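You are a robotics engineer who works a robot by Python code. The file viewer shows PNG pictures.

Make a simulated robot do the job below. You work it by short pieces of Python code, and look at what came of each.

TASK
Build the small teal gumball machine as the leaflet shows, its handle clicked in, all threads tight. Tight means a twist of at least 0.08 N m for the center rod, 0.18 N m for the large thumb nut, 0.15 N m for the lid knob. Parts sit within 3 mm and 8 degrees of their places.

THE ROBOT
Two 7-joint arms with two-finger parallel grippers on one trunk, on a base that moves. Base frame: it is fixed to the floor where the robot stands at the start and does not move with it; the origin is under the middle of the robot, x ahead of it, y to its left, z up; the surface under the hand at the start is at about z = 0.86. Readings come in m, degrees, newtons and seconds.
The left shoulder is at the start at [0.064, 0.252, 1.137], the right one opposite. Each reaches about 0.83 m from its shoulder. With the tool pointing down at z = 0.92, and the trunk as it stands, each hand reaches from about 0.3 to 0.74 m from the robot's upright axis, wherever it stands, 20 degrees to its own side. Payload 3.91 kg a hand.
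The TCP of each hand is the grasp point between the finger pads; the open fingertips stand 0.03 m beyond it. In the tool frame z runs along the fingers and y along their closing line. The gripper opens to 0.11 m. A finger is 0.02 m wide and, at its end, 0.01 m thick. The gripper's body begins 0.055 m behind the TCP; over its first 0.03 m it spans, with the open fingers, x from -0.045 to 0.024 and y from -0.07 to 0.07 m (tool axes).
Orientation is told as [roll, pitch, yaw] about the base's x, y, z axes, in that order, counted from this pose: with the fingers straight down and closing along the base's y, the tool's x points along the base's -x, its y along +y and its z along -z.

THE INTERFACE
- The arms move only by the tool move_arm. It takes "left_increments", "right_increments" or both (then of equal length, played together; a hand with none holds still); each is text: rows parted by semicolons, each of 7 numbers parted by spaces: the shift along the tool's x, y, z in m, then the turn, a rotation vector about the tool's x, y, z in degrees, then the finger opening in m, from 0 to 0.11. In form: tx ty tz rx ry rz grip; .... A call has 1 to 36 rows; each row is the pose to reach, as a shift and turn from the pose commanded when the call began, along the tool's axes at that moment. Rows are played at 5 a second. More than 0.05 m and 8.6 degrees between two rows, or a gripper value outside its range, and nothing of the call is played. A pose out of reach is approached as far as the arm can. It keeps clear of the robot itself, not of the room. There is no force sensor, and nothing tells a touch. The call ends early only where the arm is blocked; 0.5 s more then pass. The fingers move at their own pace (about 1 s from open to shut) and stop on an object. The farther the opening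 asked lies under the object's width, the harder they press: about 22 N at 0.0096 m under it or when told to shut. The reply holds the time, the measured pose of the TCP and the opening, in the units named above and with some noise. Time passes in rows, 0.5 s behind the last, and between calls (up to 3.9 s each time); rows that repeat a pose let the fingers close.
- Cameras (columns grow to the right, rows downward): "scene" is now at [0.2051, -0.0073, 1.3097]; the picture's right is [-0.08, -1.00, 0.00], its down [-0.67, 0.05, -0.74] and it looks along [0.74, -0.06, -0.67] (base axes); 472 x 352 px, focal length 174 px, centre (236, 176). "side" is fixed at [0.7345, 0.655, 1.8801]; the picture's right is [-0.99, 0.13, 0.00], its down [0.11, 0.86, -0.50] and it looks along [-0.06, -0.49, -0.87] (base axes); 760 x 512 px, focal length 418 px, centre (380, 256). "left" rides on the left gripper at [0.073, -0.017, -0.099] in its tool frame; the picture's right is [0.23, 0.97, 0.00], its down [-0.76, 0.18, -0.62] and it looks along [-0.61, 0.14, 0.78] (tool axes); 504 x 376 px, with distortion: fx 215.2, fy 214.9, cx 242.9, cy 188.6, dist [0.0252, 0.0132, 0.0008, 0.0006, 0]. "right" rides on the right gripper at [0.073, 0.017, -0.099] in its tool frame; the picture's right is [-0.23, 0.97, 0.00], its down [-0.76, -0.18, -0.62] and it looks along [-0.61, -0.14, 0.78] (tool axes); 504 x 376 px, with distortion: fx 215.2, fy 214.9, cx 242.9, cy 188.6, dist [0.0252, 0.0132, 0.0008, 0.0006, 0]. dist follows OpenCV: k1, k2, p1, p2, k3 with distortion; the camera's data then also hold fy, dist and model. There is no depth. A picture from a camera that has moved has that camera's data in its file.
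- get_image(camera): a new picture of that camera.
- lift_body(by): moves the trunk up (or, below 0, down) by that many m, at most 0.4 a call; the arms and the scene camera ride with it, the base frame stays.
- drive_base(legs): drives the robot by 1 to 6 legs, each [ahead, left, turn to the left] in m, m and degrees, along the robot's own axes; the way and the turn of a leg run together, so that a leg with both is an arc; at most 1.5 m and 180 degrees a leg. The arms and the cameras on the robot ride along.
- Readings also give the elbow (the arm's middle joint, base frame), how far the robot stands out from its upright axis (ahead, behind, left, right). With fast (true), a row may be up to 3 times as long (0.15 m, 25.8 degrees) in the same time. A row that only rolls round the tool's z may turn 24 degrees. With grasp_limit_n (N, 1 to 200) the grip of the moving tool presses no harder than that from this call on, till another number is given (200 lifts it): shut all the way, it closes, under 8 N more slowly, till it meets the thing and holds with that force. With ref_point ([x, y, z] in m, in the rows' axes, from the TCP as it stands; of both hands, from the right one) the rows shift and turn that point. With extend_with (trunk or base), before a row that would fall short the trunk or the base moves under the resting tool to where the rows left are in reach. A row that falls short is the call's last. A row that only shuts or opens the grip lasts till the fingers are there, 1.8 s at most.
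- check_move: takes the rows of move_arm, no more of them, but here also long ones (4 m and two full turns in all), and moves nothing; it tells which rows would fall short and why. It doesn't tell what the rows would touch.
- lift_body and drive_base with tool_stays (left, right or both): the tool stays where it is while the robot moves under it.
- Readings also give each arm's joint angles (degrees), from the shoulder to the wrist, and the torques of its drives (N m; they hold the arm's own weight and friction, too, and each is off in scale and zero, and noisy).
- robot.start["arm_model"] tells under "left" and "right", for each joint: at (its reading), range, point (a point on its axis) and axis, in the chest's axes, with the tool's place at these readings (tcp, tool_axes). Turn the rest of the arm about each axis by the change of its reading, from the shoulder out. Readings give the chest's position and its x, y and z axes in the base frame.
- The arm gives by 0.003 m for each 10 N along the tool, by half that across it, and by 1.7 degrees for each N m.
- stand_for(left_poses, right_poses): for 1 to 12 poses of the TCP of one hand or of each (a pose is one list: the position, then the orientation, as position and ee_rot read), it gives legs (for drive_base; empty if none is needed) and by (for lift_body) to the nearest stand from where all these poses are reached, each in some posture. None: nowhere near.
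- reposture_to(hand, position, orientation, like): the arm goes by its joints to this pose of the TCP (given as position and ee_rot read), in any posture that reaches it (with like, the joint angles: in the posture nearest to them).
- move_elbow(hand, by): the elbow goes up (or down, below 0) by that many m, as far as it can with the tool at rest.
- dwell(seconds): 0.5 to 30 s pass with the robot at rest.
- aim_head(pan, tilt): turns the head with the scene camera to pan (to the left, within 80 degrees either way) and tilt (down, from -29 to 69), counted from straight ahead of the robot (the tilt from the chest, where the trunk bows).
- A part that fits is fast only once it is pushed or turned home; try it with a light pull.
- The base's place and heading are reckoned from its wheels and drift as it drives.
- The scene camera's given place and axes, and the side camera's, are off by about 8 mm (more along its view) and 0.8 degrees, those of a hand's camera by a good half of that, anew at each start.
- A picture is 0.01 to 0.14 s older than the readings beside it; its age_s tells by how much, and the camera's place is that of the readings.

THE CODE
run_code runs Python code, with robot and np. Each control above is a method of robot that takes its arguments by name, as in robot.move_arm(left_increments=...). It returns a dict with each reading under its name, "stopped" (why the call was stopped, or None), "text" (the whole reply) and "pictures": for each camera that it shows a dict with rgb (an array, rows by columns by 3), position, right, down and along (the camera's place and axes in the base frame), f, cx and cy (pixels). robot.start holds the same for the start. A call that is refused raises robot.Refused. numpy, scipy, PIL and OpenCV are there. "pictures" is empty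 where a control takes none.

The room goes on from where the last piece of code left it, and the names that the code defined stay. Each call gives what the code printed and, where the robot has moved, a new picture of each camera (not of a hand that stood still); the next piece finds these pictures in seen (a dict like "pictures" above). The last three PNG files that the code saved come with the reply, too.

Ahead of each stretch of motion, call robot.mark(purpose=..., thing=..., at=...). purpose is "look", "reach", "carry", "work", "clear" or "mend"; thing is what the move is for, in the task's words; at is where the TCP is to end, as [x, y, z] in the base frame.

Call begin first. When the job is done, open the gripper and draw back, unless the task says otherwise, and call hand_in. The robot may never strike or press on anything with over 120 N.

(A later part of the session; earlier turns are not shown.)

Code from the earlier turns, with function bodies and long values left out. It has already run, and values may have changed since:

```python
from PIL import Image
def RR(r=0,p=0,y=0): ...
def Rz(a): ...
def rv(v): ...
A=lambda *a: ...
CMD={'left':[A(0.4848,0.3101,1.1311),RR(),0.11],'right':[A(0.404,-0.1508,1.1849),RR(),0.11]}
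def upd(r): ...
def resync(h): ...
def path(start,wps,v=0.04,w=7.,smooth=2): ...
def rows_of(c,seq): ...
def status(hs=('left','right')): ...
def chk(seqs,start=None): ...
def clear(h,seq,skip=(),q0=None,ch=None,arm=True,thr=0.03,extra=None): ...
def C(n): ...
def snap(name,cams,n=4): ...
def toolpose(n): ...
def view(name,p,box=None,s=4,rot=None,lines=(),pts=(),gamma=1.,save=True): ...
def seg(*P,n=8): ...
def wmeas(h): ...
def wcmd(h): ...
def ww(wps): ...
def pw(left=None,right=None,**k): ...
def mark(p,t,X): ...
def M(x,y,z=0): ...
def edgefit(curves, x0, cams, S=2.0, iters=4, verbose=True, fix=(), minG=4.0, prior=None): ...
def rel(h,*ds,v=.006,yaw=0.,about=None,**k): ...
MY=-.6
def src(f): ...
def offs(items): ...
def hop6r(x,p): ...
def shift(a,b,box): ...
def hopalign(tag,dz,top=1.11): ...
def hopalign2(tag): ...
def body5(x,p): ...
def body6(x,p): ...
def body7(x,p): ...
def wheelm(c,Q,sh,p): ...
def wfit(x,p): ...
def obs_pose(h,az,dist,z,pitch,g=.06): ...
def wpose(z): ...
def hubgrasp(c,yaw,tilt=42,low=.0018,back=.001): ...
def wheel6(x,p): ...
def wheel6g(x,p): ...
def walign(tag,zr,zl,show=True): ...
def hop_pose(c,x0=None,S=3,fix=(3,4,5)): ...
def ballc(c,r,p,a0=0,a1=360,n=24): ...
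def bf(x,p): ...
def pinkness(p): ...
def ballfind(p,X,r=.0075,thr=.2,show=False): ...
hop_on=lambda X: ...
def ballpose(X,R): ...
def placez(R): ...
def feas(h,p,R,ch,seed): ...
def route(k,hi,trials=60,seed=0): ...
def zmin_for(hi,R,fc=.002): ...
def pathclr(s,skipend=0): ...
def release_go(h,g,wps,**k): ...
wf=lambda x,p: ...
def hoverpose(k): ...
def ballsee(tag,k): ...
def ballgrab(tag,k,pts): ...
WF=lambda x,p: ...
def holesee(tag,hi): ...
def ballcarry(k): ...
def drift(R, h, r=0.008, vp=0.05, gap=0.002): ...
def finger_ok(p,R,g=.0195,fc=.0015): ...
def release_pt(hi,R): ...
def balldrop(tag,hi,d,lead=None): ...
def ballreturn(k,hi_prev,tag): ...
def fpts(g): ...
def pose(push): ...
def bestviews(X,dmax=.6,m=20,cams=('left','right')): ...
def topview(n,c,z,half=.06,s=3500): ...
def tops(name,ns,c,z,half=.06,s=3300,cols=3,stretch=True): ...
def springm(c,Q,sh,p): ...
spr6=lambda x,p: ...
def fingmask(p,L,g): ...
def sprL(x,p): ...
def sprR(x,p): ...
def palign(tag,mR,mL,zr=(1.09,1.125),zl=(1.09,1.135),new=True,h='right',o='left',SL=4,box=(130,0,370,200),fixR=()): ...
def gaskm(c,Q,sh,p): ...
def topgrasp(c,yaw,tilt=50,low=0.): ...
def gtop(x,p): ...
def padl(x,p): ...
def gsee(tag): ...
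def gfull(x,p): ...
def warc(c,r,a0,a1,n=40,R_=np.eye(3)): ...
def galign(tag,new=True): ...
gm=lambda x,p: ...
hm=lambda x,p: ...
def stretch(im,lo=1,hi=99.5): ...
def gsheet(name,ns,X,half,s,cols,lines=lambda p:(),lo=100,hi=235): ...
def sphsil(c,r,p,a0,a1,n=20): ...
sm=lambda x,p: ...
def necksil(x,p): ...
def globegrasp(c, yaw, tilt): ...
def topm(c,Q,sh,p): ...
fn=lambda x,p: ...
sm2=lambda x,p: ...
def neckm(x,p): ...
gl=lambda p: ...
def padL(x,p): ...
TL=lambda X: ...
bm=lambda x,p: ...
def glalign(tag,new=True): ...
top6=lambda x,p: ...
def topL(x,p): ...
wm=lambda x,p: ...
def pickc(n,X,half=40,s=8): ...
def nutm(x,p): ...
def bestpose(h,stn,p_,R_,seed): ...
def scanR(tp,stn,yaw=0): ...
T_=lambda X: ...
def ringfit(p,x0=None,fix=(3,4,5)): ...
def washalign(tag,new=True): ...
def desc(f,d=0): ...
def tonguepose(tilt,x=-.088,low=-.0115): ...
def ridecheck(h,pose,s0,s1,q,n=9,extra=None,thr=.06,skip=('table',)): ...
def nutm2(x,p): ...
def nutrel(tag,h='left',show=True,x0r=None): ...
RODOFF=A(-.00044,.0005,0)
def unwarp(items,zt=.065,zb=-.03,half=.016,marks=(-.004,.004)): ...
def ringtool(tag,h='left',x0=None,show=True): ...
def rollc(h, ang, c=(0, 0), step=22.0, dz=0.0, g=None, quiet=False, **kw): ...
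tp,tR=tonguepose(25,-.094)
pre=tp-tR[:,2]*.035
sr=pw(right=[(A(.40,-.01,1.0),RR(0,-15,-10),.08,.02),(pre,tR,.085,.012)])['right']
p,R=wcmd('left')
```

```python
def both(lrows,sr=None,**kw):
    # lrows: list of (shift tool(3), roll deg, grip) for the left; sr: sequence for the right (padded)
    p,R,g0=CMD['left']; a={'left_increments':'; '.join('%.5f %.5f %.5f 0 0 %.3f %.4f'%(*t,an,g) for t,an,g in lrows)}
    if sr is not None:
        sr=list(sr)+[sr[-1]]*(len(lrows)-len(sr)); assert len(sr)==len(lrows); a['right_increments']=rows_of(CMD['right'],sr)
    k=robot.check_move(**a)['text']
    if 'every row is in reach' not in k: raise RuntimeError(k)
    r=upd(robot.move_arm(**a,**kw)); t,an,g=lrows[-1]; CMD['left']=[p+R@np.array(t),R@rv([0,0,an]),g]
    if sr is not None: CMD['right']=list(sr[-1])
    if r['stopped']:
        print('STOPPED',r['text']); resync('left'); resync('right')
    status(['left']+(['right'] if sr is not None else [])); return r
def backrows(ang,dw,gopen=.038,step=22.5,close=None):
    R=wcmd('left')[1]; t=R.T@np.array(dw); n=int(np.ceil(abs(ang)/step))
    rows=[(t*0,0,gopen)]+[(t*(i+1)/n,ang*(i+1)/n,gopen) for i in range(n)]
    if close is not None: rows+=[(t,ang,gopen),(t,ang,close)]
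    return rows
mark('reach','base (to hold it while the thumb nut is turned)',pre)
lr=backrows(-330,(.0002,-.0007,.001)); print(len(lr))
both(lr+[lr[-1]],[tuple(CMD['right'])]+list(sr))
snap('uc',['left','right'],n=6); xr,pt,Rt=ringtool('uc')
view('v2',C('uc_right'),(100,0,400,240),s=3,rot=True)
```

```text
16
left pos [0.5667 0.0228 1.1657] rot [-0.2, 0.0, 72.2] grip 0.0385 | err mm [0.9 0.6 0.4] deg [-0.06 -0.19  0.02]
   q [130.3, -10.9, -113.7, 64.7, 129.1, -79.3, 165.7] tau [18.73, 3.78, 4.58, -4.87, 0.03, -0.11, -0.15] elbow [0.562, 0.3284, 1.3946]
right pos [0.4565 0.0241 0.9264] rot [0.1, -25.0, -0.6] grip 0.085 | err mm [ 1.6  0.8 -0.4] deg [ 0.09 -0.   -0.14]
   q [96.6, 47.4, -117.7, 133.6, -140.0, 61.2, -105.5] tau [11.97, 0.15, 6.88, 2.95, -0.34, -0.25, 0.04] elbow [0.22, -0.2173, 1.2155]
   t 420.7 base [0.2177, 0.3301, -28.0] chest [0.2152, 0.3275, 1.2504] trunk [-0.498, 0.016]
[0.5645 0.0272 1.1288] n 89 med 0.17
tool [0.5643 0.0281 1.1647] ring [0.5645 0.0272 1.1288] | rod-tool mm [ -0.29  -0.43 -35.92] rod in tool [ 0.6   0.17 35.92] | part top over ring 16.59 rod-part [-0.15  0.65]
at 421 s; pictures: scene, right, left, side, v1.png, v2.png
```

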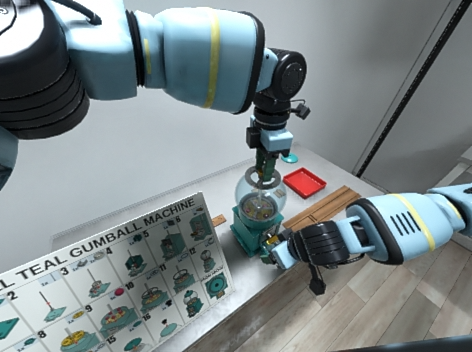

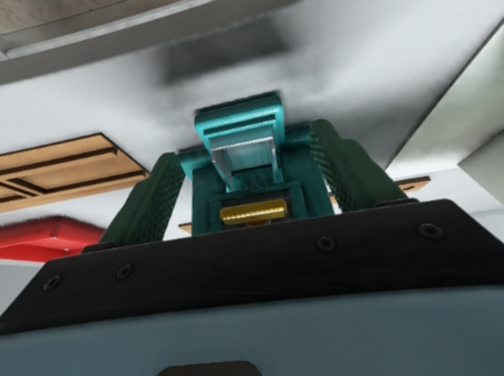

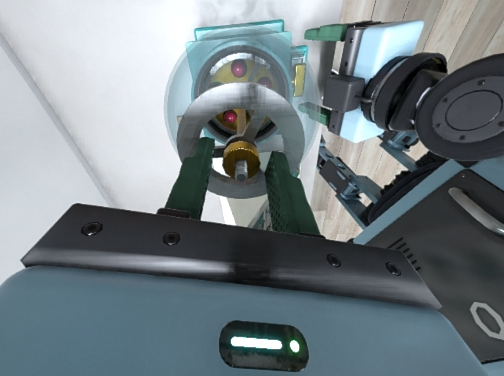

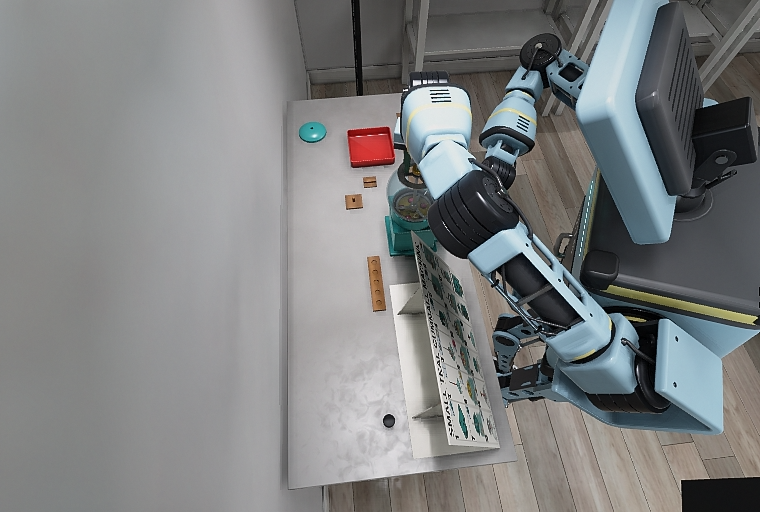

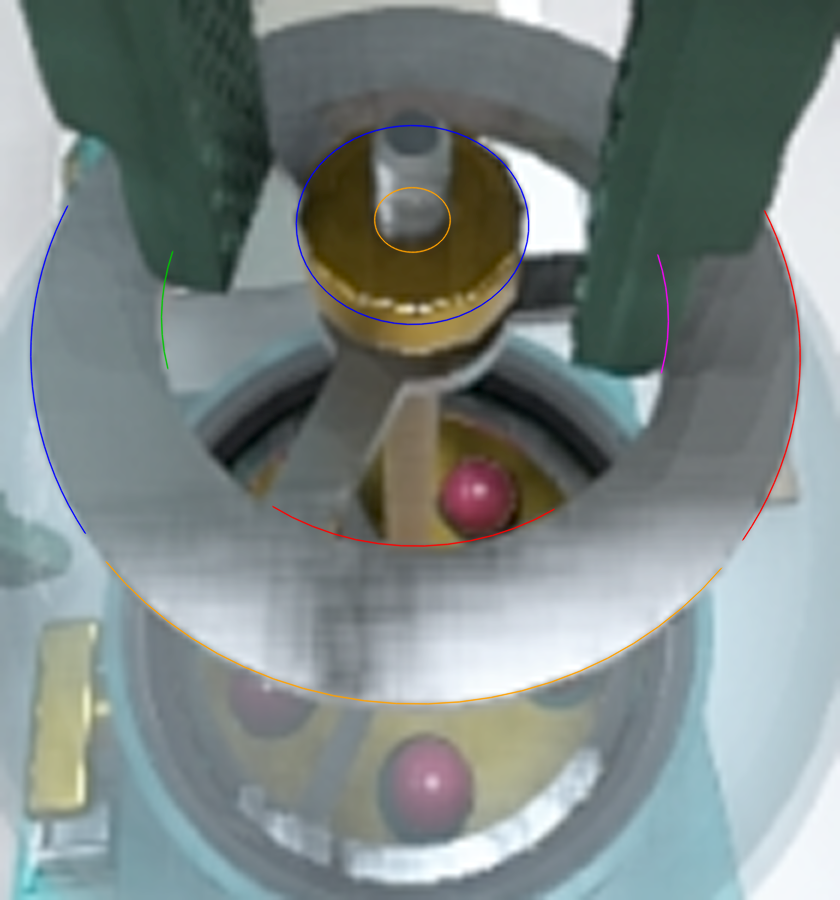

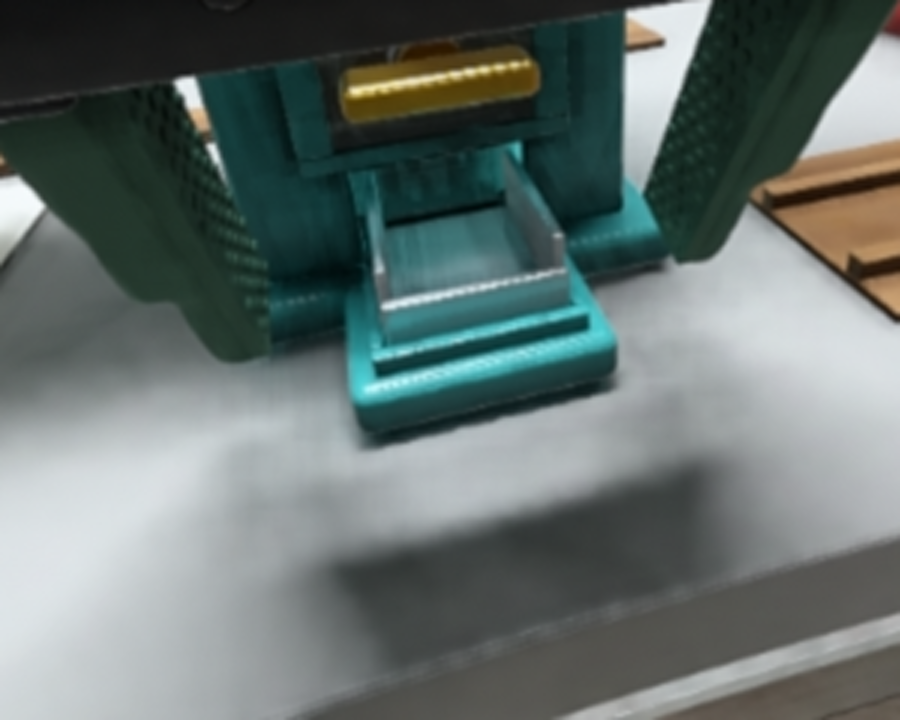

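```python
import types
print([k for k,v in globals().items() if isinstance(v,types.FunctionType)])
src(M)
c=C('uc_right'); ptr,Rtr=toolpose('uc_right'); print(ptr, wcmd('right')[0])
hw=.0325
L=[seg(M(-.11,s_*hw,z),M(-.065,s_*hw,z)) for s_ in(1,-1) for z in(-.0163,-.006,0)]+[seg(M(-.1,-hw,0),M(-.1,hw,0))]
view('v2',c,(170,70,320,190),s=6,rot=True,lines=L)
```

```text
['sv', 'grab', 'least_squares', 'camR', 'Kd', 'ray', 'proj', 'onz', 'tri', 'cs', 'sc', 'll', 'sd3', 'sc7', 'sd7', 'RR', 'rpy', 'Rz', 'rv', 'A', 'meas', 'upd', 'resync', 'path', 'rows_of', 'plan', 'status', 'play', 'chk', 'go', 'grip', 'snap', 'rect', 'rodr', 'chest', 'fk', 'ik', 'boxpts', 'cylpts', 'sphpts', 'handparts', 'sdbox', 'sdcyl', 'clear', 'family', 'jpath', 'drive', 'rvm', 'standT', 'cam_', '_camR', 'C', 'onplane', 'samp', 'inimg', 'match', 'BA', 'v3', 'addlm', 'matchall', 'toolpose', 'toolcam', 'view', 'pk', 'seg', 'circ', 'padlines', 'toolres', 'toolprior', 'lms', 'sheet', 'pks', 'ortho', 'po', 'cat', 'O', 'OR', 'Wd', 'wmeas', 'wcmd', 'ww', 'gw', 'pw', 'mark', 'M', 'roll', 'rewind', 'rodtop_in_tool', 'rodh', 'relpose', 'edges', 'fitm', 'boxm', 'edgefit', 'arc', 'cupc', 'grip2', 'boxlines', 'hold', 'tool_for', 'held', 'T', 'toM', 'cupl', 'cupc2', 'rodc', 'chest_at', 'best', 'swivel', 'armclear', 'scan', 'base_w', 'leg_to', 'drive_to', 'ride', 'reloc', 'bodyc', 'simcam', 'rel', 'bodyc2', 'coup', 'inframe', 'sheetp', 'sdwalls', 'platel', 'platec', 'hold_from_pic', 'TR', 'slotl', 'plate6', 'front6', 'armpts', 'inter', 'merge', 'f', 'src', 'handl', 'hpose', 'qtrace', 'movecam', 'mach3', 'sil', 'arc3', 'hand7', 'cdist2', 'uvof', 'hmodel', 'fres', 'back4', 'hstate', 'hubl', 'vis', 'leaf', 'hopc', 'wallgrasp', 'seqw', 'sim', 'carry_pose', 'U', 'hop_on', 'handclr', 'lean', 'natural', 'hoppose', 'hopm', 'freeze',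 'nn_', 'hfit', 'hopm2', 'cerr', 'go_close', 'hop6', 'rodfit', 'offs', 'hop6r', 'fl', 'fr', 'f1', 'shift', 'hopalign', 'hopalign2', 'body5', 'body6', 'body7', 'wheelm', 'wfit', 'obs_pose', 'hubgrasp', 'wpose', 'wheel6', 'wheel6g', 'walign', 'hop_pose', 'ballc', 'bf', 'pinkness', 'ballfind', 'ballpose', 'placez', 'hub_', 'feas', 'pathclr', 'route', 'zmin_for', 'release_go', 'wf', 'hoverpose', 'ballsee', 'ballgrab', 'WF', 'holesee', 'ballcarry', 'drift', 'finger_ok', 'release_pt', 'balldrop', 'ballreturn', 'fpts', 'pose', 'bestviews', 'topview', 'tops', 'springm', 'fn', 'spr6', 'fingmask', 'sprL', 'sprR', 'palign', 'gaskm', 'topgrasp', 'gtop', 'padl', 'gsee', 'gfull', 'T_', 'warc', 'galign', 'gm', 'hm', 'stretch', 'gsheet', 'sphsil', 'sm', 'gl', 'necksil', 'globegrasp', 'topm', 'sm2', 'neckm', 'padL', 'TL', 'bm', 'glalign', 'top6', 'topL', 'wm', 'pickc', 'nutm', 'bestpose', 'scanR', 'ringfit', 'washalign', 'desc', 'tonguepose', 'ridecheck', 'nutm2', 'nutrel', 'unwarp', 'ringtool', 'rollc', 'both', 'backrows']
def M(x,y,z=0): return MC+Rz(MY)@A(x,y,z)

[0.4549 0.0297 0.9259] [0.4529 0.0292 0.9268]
at 421 s; pictures: v2.png
```

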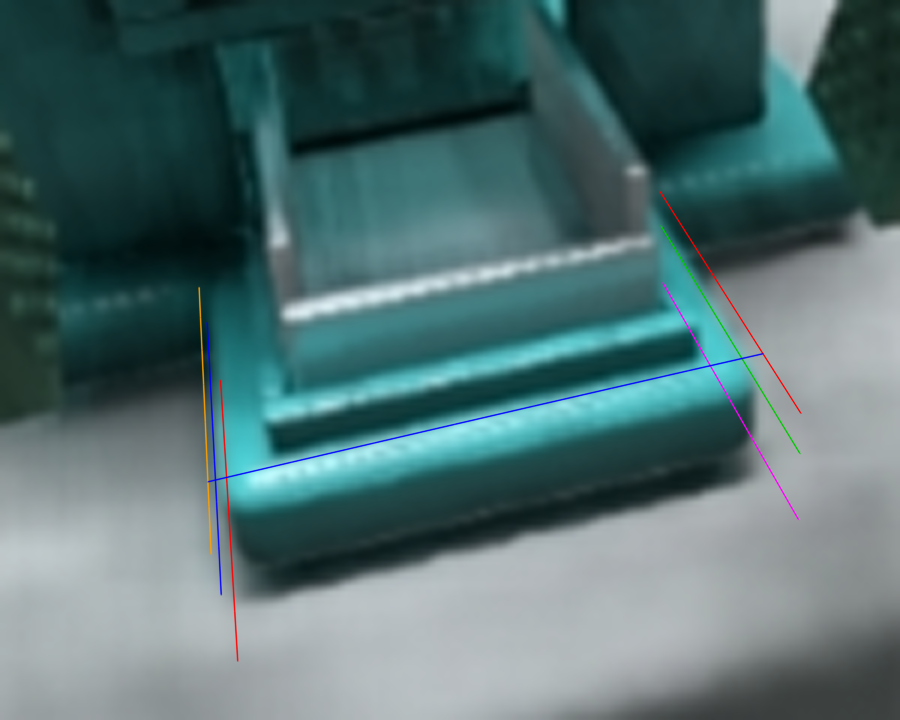

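```python
def tongm(x,p):
    T=lambda a,b,z:M(0,0,0)+Rz(MY+x[3])@A(a+x[0],b+x[1],z)
    return [seg(T(-.098,x[2],-.005),T(-.072,x[2],-.005),n=20),seg(T(-.098,-x[2]+.001,-.003),T(-.072,-x[2]+.001,-.003),n=20),seg(T(-.1025,-.024,-.0150),T(-.1025,.024,-.0150),n=20)]
x=edgefit(tongm,A(0,0,.0325,0),[c],S=2.5,fix=(3,)); x=edgefit(tongm,x,[c],S=1.2,fix=(3,)); print(x*1e3)
view('v2',c,(170,70,320,190),s=6,rot=True,lines=tongm(x,c))
print('pose error of right (pic - cmd) mm',(ptr-wcmd('right')[0])*1e3)
```

```text
[-0.0019 -0.0004  0.0324  0.    ] n 60 med 0.1
[-0.0019 -0.0004  0.0324  0.    ] n 60 med 0.07
[-1.8611 -0.3509 32.3539  0.    ]
pose error of right (pic - cmd) mm [ 1.9565  0.5254 -0.9015]
at 421 s; pictures: v2.png
```

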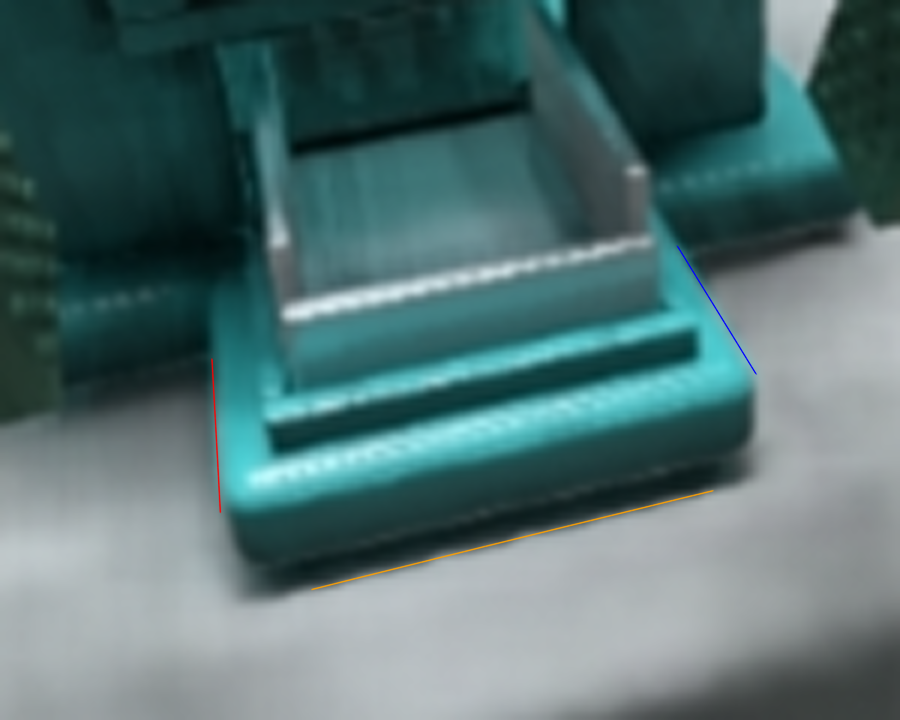

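```python
tgt=tp+A(-.002,-.0009,.0005)
mark('reach','base (to hold it while the thumb nut is turned)',tgt)
sr=pw(right=[(tgt,tR,.078,.01)])['right']; print(len(sr)); clear('right',sr,thr=.03)
sr=sr+[sr[-1],(sr[-1][0],sr[-1][1],.052)]
R=wcmd('left')[1]; t=R.T@A(-.0003,-.0004,.001); n=len(sr)
lr=[(t*min(1,(i+1)/3),0,.038-.006*min(1,(i+1)/4)) for i in range(n-1)]+[(t,0,.012)]
both(lr,sr)
snap('ud',['left','right'],n=6); xr,pt,Rt=ringtool('ud')
view('v2',C('ud_right'),(100,0,400,240),s=3,rot=True)
```

```text
6
right 6 rows; near: {'finger-table': (5, 5), 'finger-base': (12, 5), 'finger-chute': (16, 5), 'body-handle': (17, 5), 'body-guide': (18, 5), 'finger-mbody': (23, 5), 'body-hopper': (24, 5), 'finger-handle': (24, 5), 'body-mbody': (27, 5), 'finger-guide': (30, 0)} q [  93.   45. -119.  128. -143.   59. -105.]
left pos [0.567  0.0234 1.1648] rot [-0.2, 0.1, 72.4] grip 0.0244 | err mm [ 1.5  1.6 -1.5] deg [-0.16 -0.16  0.22]
   q [130.8, -10.7, -113.5, 65.2, 129.0, -79.2, 166.0] tau [19.27, 4.56, 4.51, -4.8, 0.03, -0.22, -0.14] elbow [0.561, 0.328, 1.3939]
right pos [0.4684 0.0232 0.8966] rot [0.2, -25.1, -0.2] grip 0.0638 | err mm [0.7 1.  1. ] deg [ 0.18 -0.1   0.3 ]
   q [94.2, 44.8, -119.4, 128.4, -143.1, 57.9, -104.9] tau [12.08, 0.94, 6.39, 1.7, -0.4, 0.38, 0.06] elbow [0.236, -0.2135, 1.2]
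   t 422.9 base [0.2177, 0.3301, -28.0] chest [0.2157, 0.3277, 1.2488] trunk [-0.498, 0.016]
[0.5652 0.0286 1.1273] n 95 med 0.13
tool [0.5648 0.0297 1.1644] ring [0.5652 0.0286 1.1273] | rod-tool mm [ -0.07  -0.58 -37.08] rod in tool [ 0.63  0.01 37.08] | part top over ring 17.74 rod-part [0.03 0.54]
at 423 s; pictures: scene, right, left, side, v1.png, v2.png
```

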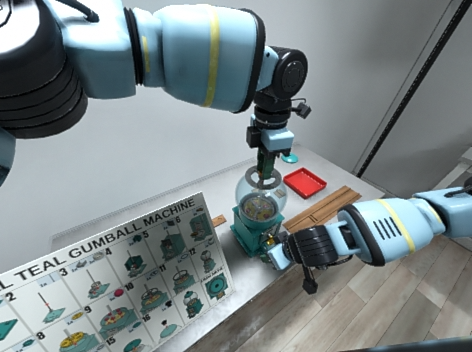

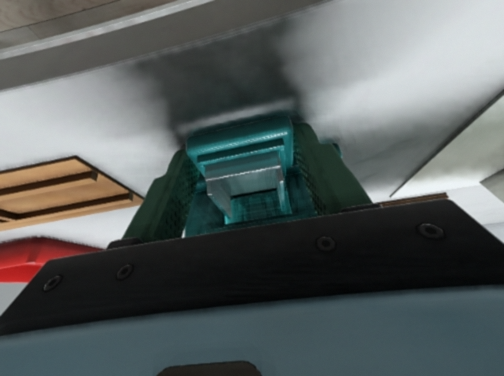

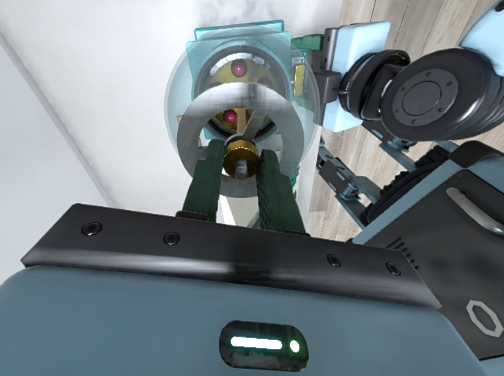

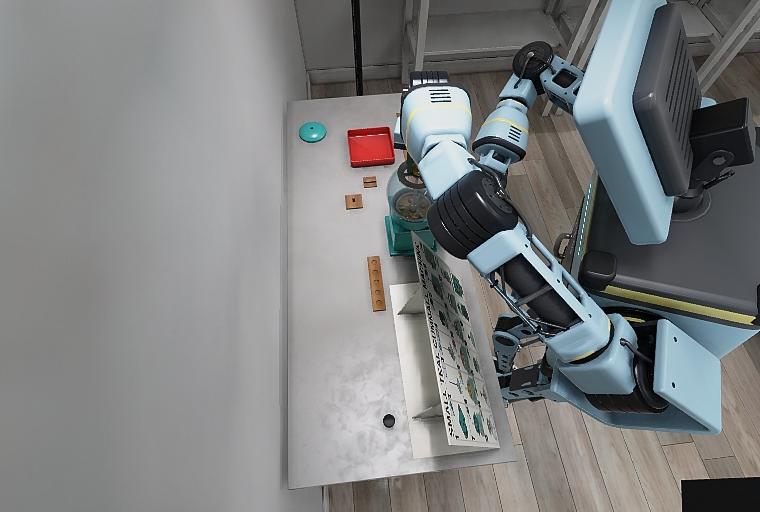

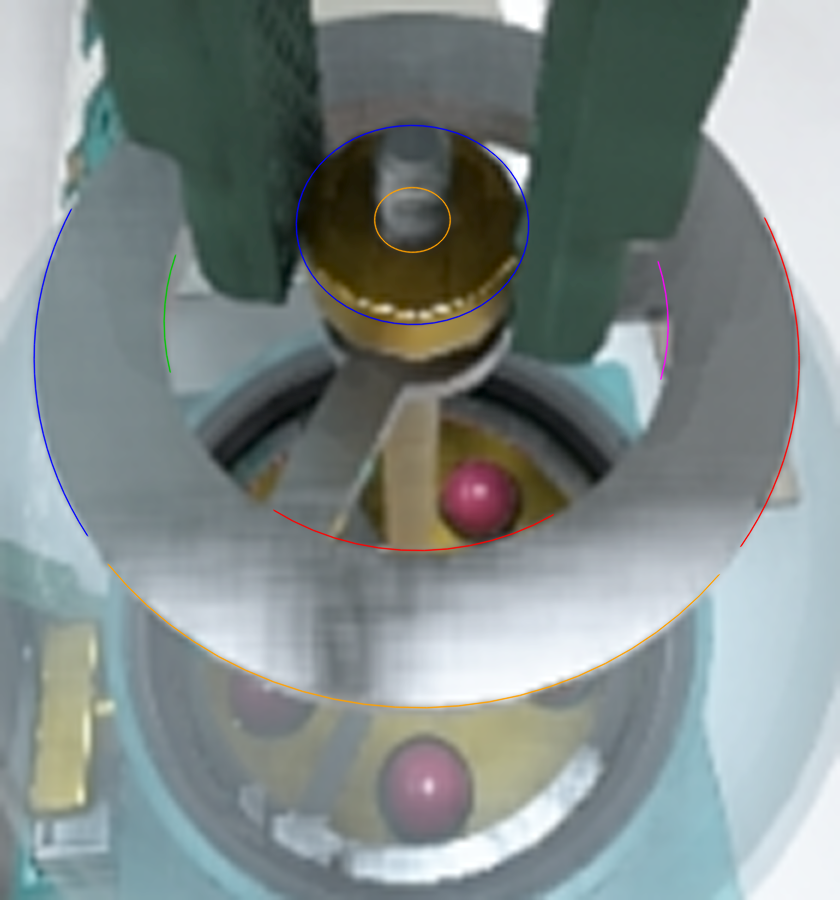

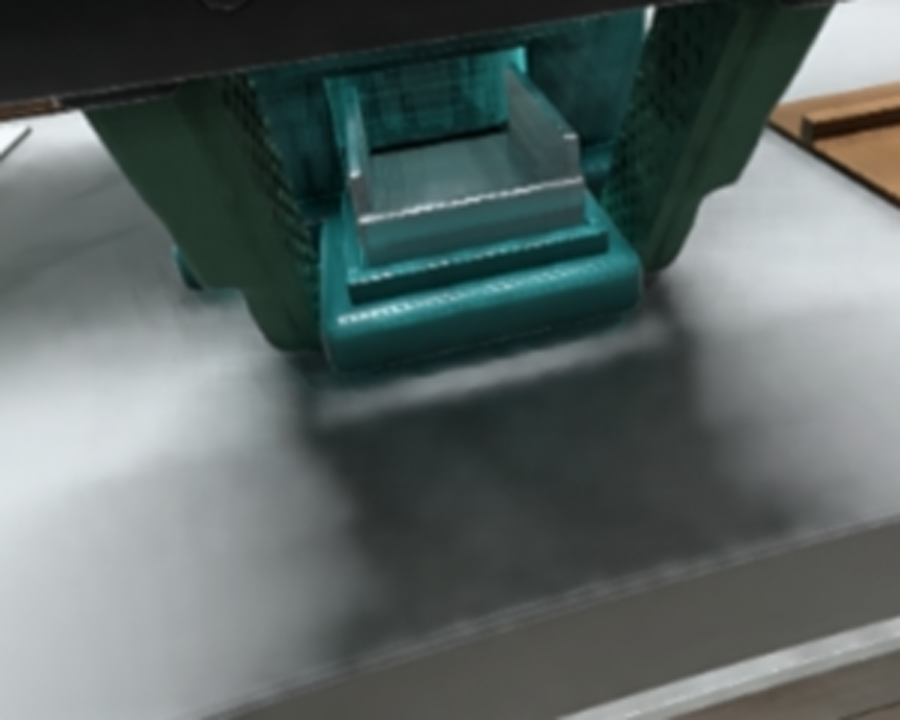

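```python
mark('work','thumb nut',wcmd('left')[0]+A(0,0,-.004))
rollc('left',330,c=(.0005,0),step=22,dz=.0016)
snap('ue',['left'],n=6); xr,pt,Rt=ringtool('ue')
```

```text
left pos [0.5668 0.0239 1.1632] rot [0.0, 0.2, 102.0] grip 0.0244 | err mm [ 1.5  2.1 -1.5] deg [-0.2  -0.04 -0.18]
   q [111.6, -7.6, -85.7, 65.0, 98.6, -96.9, -156.6] tau [20.02, 1.71, 6.03, -1.03, -0.06, -0.28, -0.15] elbow [0.5967, 0.3286, 1.3124]
   t 426.5 base [0.2177, 0.33, -28.0] chest [0.2144, 0.3282, 1.2502] trunk [-0.498, 0.016]
[0.5639 0.0291 1.1275] n 97 med 0.18
tool [0.5634 0.0304 1.1632] ring [0.5639 0.0291 1.1275] | rod-tool mm [  0.1   -0.84 -35.72] rod in tool [ 0.69  0.06 35.73] | part top over ring 16.4 rod-part [-0.31  0.31]
at 426 s; pictures: scene, left, side, v1.png
```

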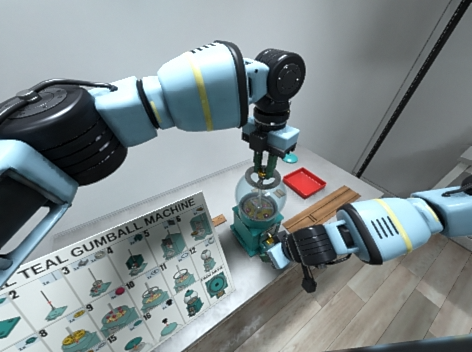

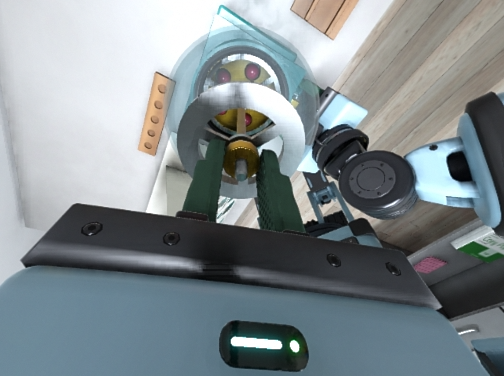

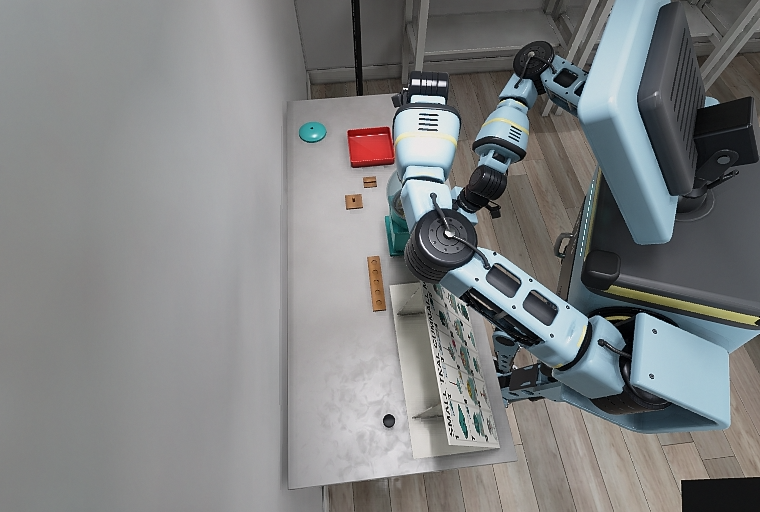

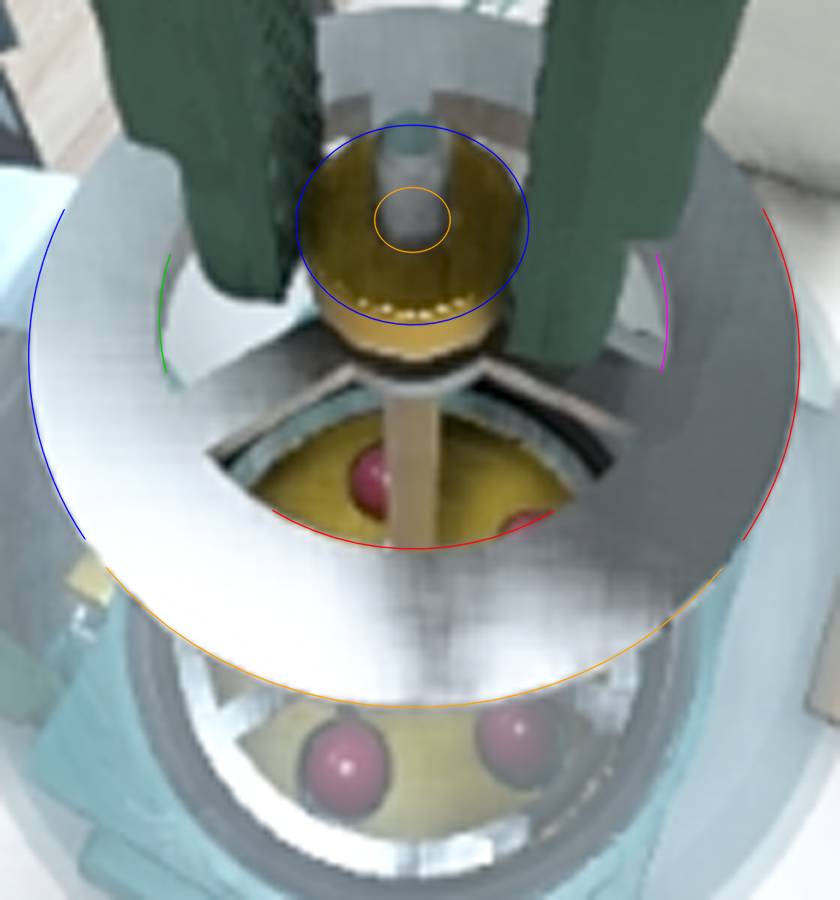

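```python
both(backrows(-330,(0,-.0002,0),gopen=.036,close=.012))
rollc('left',330,c=(.0005,0),step=22,dz=.0014)
snap('uf',['left'],n=6); xr,pt,Rt=ringtool('uf')
```

```text
left pos [0.5665 0.0228 1.1648] rot [0.0, -0.3, 72.4] grip 0.0246 | err mm [1.2 1.2 0.1] deg [ 0.29 -0.09  0.22]
   q [130.1, -10.5, -112.3, 64.9, 127.8, -80.2, 166.5] tau [19.66, 4.03, 4.61, -3.95, 0.04, -0.06, -0.14] elbow [0.5672, 0.3301, 1.3882]
   t 430.9 base [0.2177, 0.3301, -28.0] chest [0.2159, 0.3277, 1.2486] trunk [-0.498, 0.016]
left pos [0.5666 0.0225 1.1631] rot [-0.3, 0.1, 102.1] grip 0.0244 | err mm [ 1.6  0.9 -0.2] deg [-0.03 -0.31 -0.08]
   q [111.9, -7.8, -85.9, 64.9, 98.7, -97.0, -156.4] tau [19.79, 0.65, 6.18, -0.47, 0.13, 0.09, -0.19] elbow [0.5955, 0.3248, 1.3116]
   t 434.5 base [0.2177, 0.3301, -28.0] chest [0.2161, 0.3297, 1.2497] trunk [-0.498, 0.016]
[0.566  0.0274 1.1273] n 59 med 0.41
tool [0.5632 0.0306 1.1638] ring [0.566  0.0274 1.1273] | rod-tool mm [  2.36  -2.73 -36.46] rod in tool [ 3.11 -1.58 36.48] | part top over ring 17.14 rod-part [ 1.86 -1.66]
at 434 s; pictures: scene, side, v1.png
```

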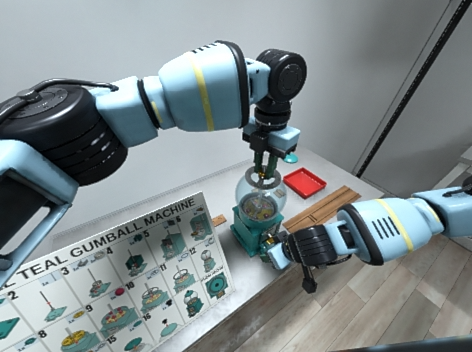

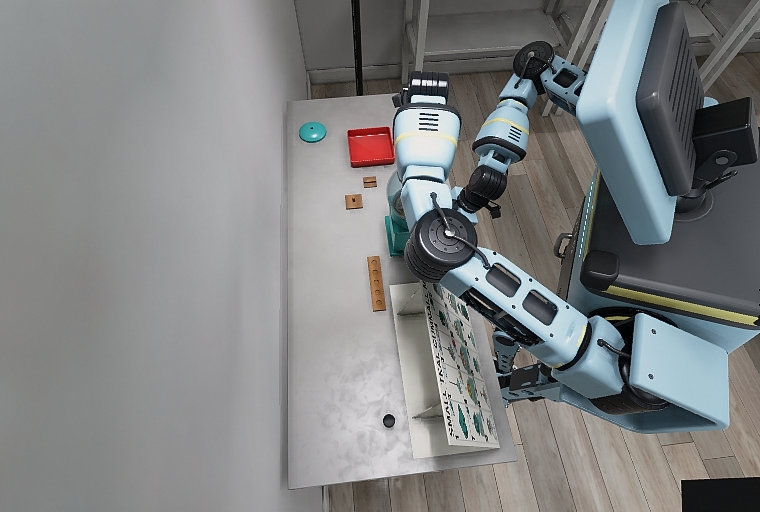

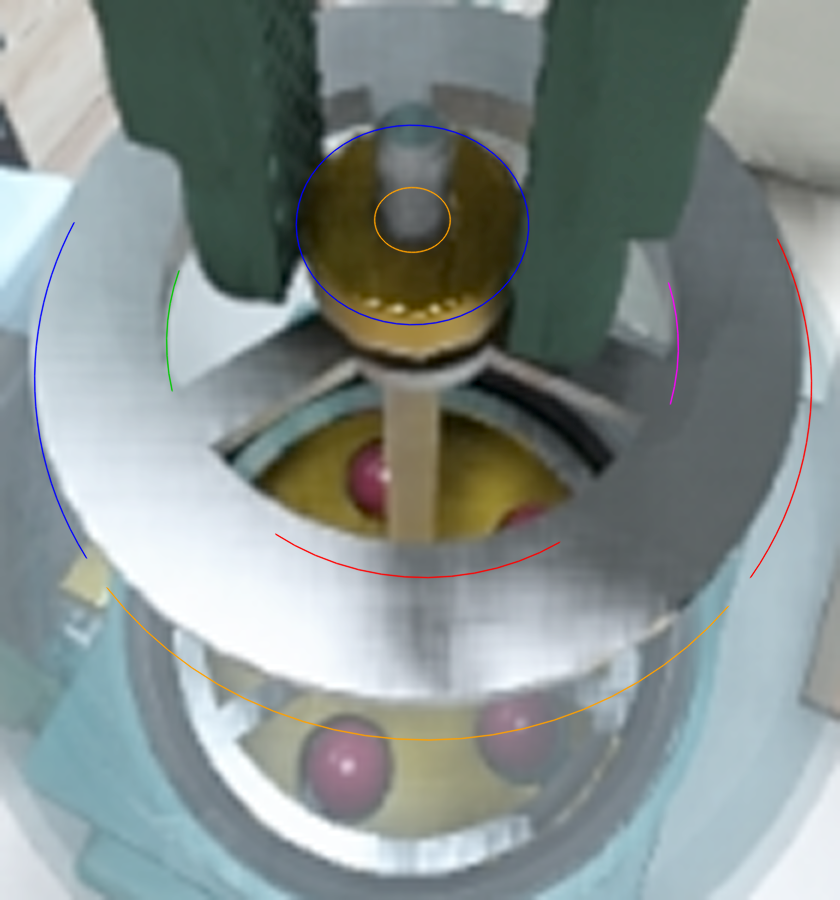

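```python
def ringnut(tag,d=.035):
    pt,Rt=toolpose(tag+'_left'); return ringtool(tag,x0=pt+Rt@A(.0006,0,d)-RODOFF)
xr,pt,Rt=ringnut('uf',.0345)
ims=[view('t',C(n+'_left'),(205,120,280,190),s=6,rot=True,gamma=.7,save=False) for n in('ub','ue','uf')]
Image.fromarray(np.concatenate(ims,1)).save('v2.png')
```

```text
[0.5641 0.03   1.1292] n 98 med 0.18
tool [0.5632 0.0306 1.1638] ring [0.5641 0.03   1.1292] | rod-tool mm [  0.44  -0.14 -34.55] rod in tool [ 0.18 -0.24 34.55] | part top over ring 15.22 rod-part [-0.06  0.93]
at 434 s; pictures: v1.png, v2.png
```

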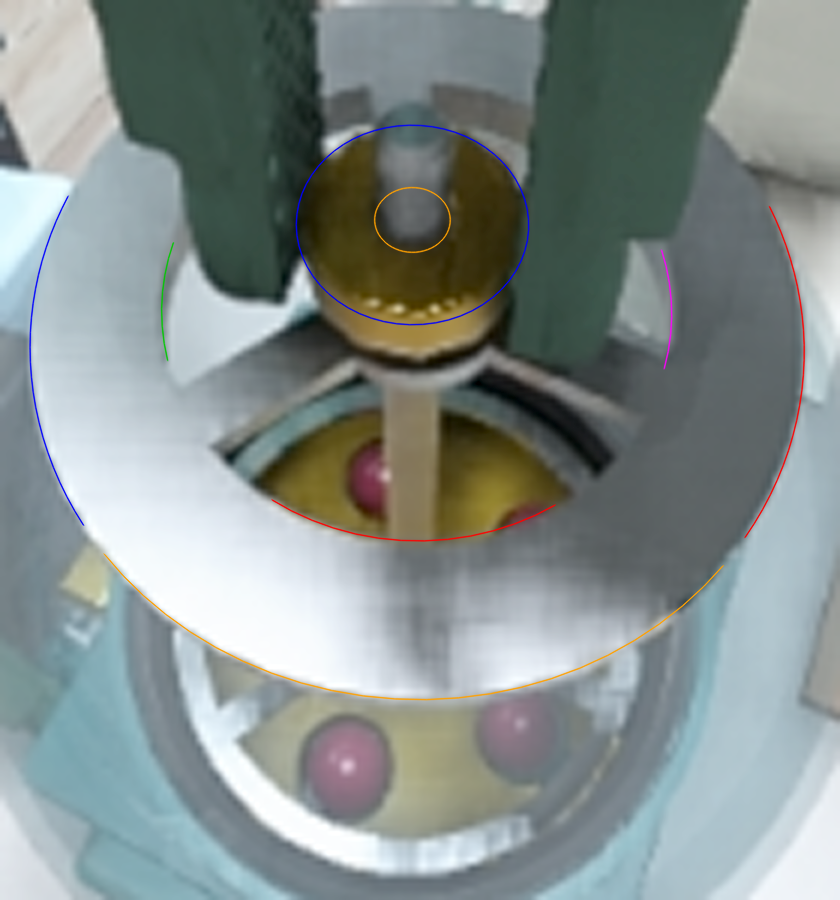

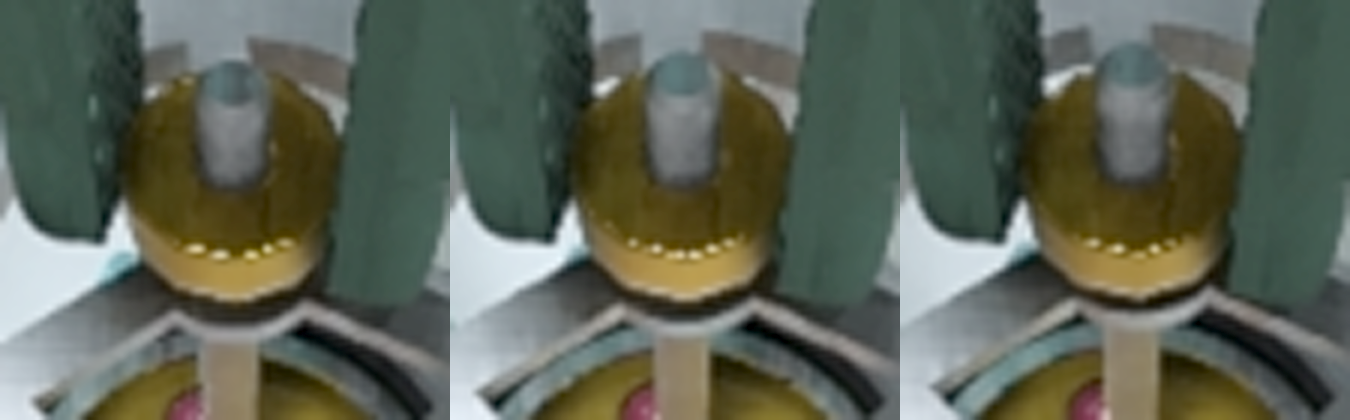

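```python
both(backrows(-330,(0,0,0),gopen=.036,close=.012))
rollc('left',210,c=(.0005,0),step=21,dz=.0009)
snap('ug',['left'],n=6); xr,pt,Rt=ringnut('ug',.0338)
```

```text
left pos [0.5667 0.0226 1.1629] rot [-0.1, -0.2, 72.4] grip 0.0244 | err mm [ 1.7  1.  -0.4] deg [ 0.16 -0.16  0.22]
   q [129.0, -10.4, -111.5, 64.8, 126.5, -80.5, 167.0] tau [19.21, 2.95, 4.85, -3.9, 0.36, -0.13, -0.18] elbow [0.5638, 0.3294, 1.3891]
   t 439.1 base [0.2177, 0.3301, -28.0] chest [0.2152, 0.3284, 1.249] trunk [-0.498, 0.016]
left pos [0.5659 0.0215 1.1615] rot [0.1, 0.0, -138.0] grip 0.0244 | err mm [ 1.4  0.7 -0.9] deg [-0.07 -0.07 -0.18]
   q [116.2, -7.8, -92.0, 64.9, 105.1, -92.7, -37.4] tau [18.48, 0.98, 5.86, -1.37, 0.2, 0.23, -0.19] elbow [0.5951, 0.3233, 1.3309]
   t 441.7 base [0.2177, 0.3301, -28.0] chest [0.2153, 0.3287, 1.2488] trunk [-0.498, 0.016]
[0.5647 0.0281 1.1278] n 90 med 0.18
tool [0.5639 0.028  1.1615] ring [0.5647 0.0281 1.1278] | rod-tool mm [  0.4    0.57 -33.71] rod in tool [ 0.63 -0.21 33.71] | part top over ring 14.38 rod-part [-0.36 -0.3 ]
at 442 s; pictures: scene, left, side, v1.png
```

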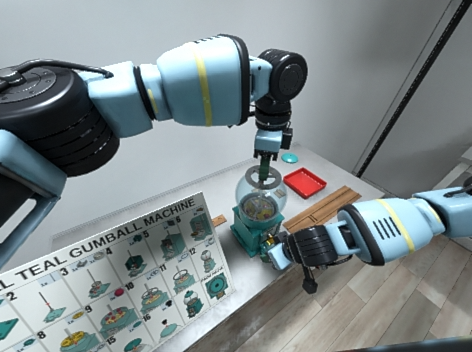

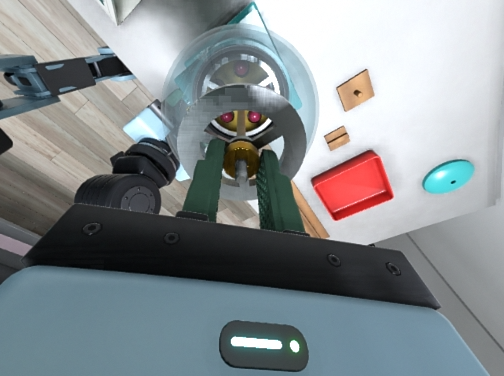

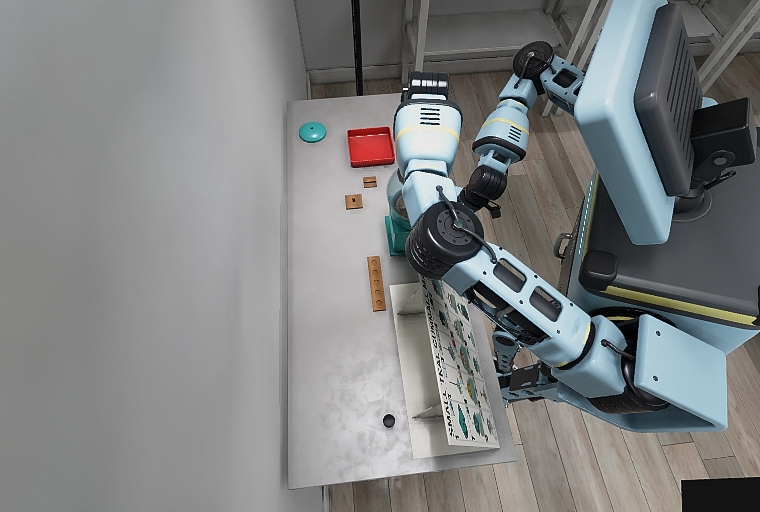

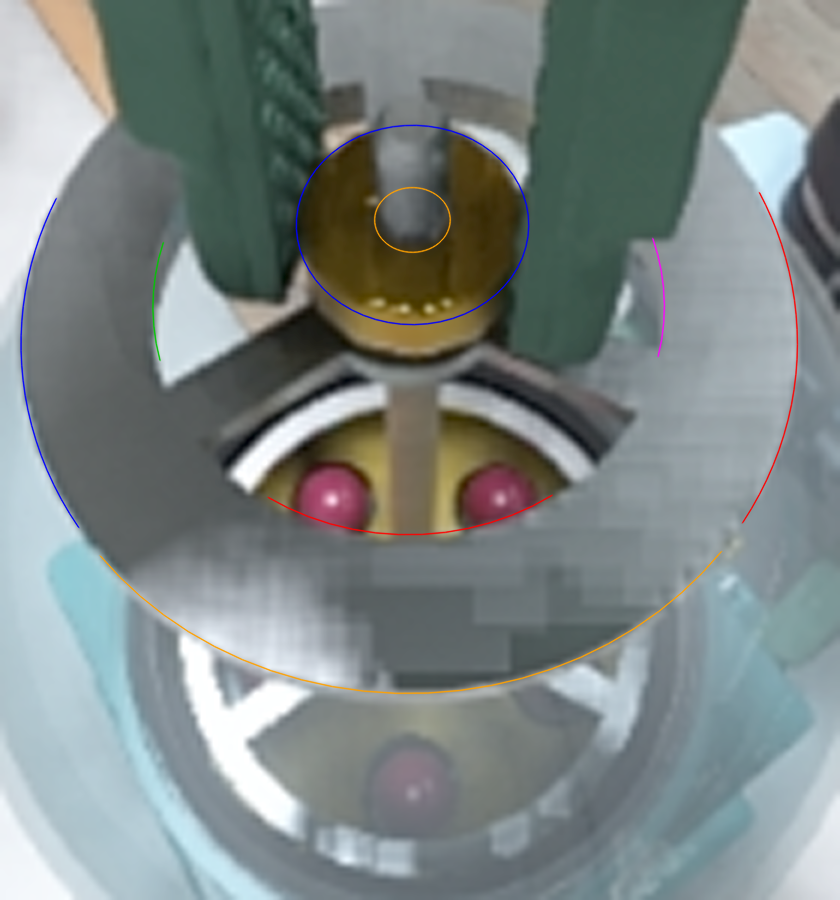

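```python
rollc('left',120,c=(.0005,0),step=20,dz=.0005)
snap('uh',['left'],n=6); xr,pt,Rt=ringnut('uh',.0333)
ims=[view('t',C(n+'_left'),(205,120,280,190),s=6,rot=True,gamma=.7,save=False) for n in('ue','uf','uh')]
Image.fromarray(np.concatenate(ims,1)).save('v2.png')
```

```text
left pos [0.5662 0.0239 1.1609] rot [-0.3, 0.2, 102.2] grip 0.0244 | err mm [ 1.5  2.3 -1. ] deg [-0.13 -0.34  0.02]
   q [112.1, -7.6, -85.5, 65.5, 98.3, -97.1, -155.9] tau [18.55, 0.77, 5.48, -0.96, 0.16, -0.24, -0.2] elbow [0.6001, 0.3297, 1.3083]
   t 443.4 base [0.2177, 0.33, -28.0] chest [0.2158, 0.3287, 1.248] trunk [-0.498, 0.016]
[0.5648 0.0291 1.1286] n 97 med 0.19
tool [0.564  0.03   1.1617] ring [0.5648 0.0291 1.1286] | rod-tool mm [  0.35  -0.31 -33.14] rod in tool [ 0.34 -0.15 33.14] | part top over ring 13.81 rod-part [-0.13  0.76]
at 443 s; pictures: scene, left, side, v1.png, v2.png
```

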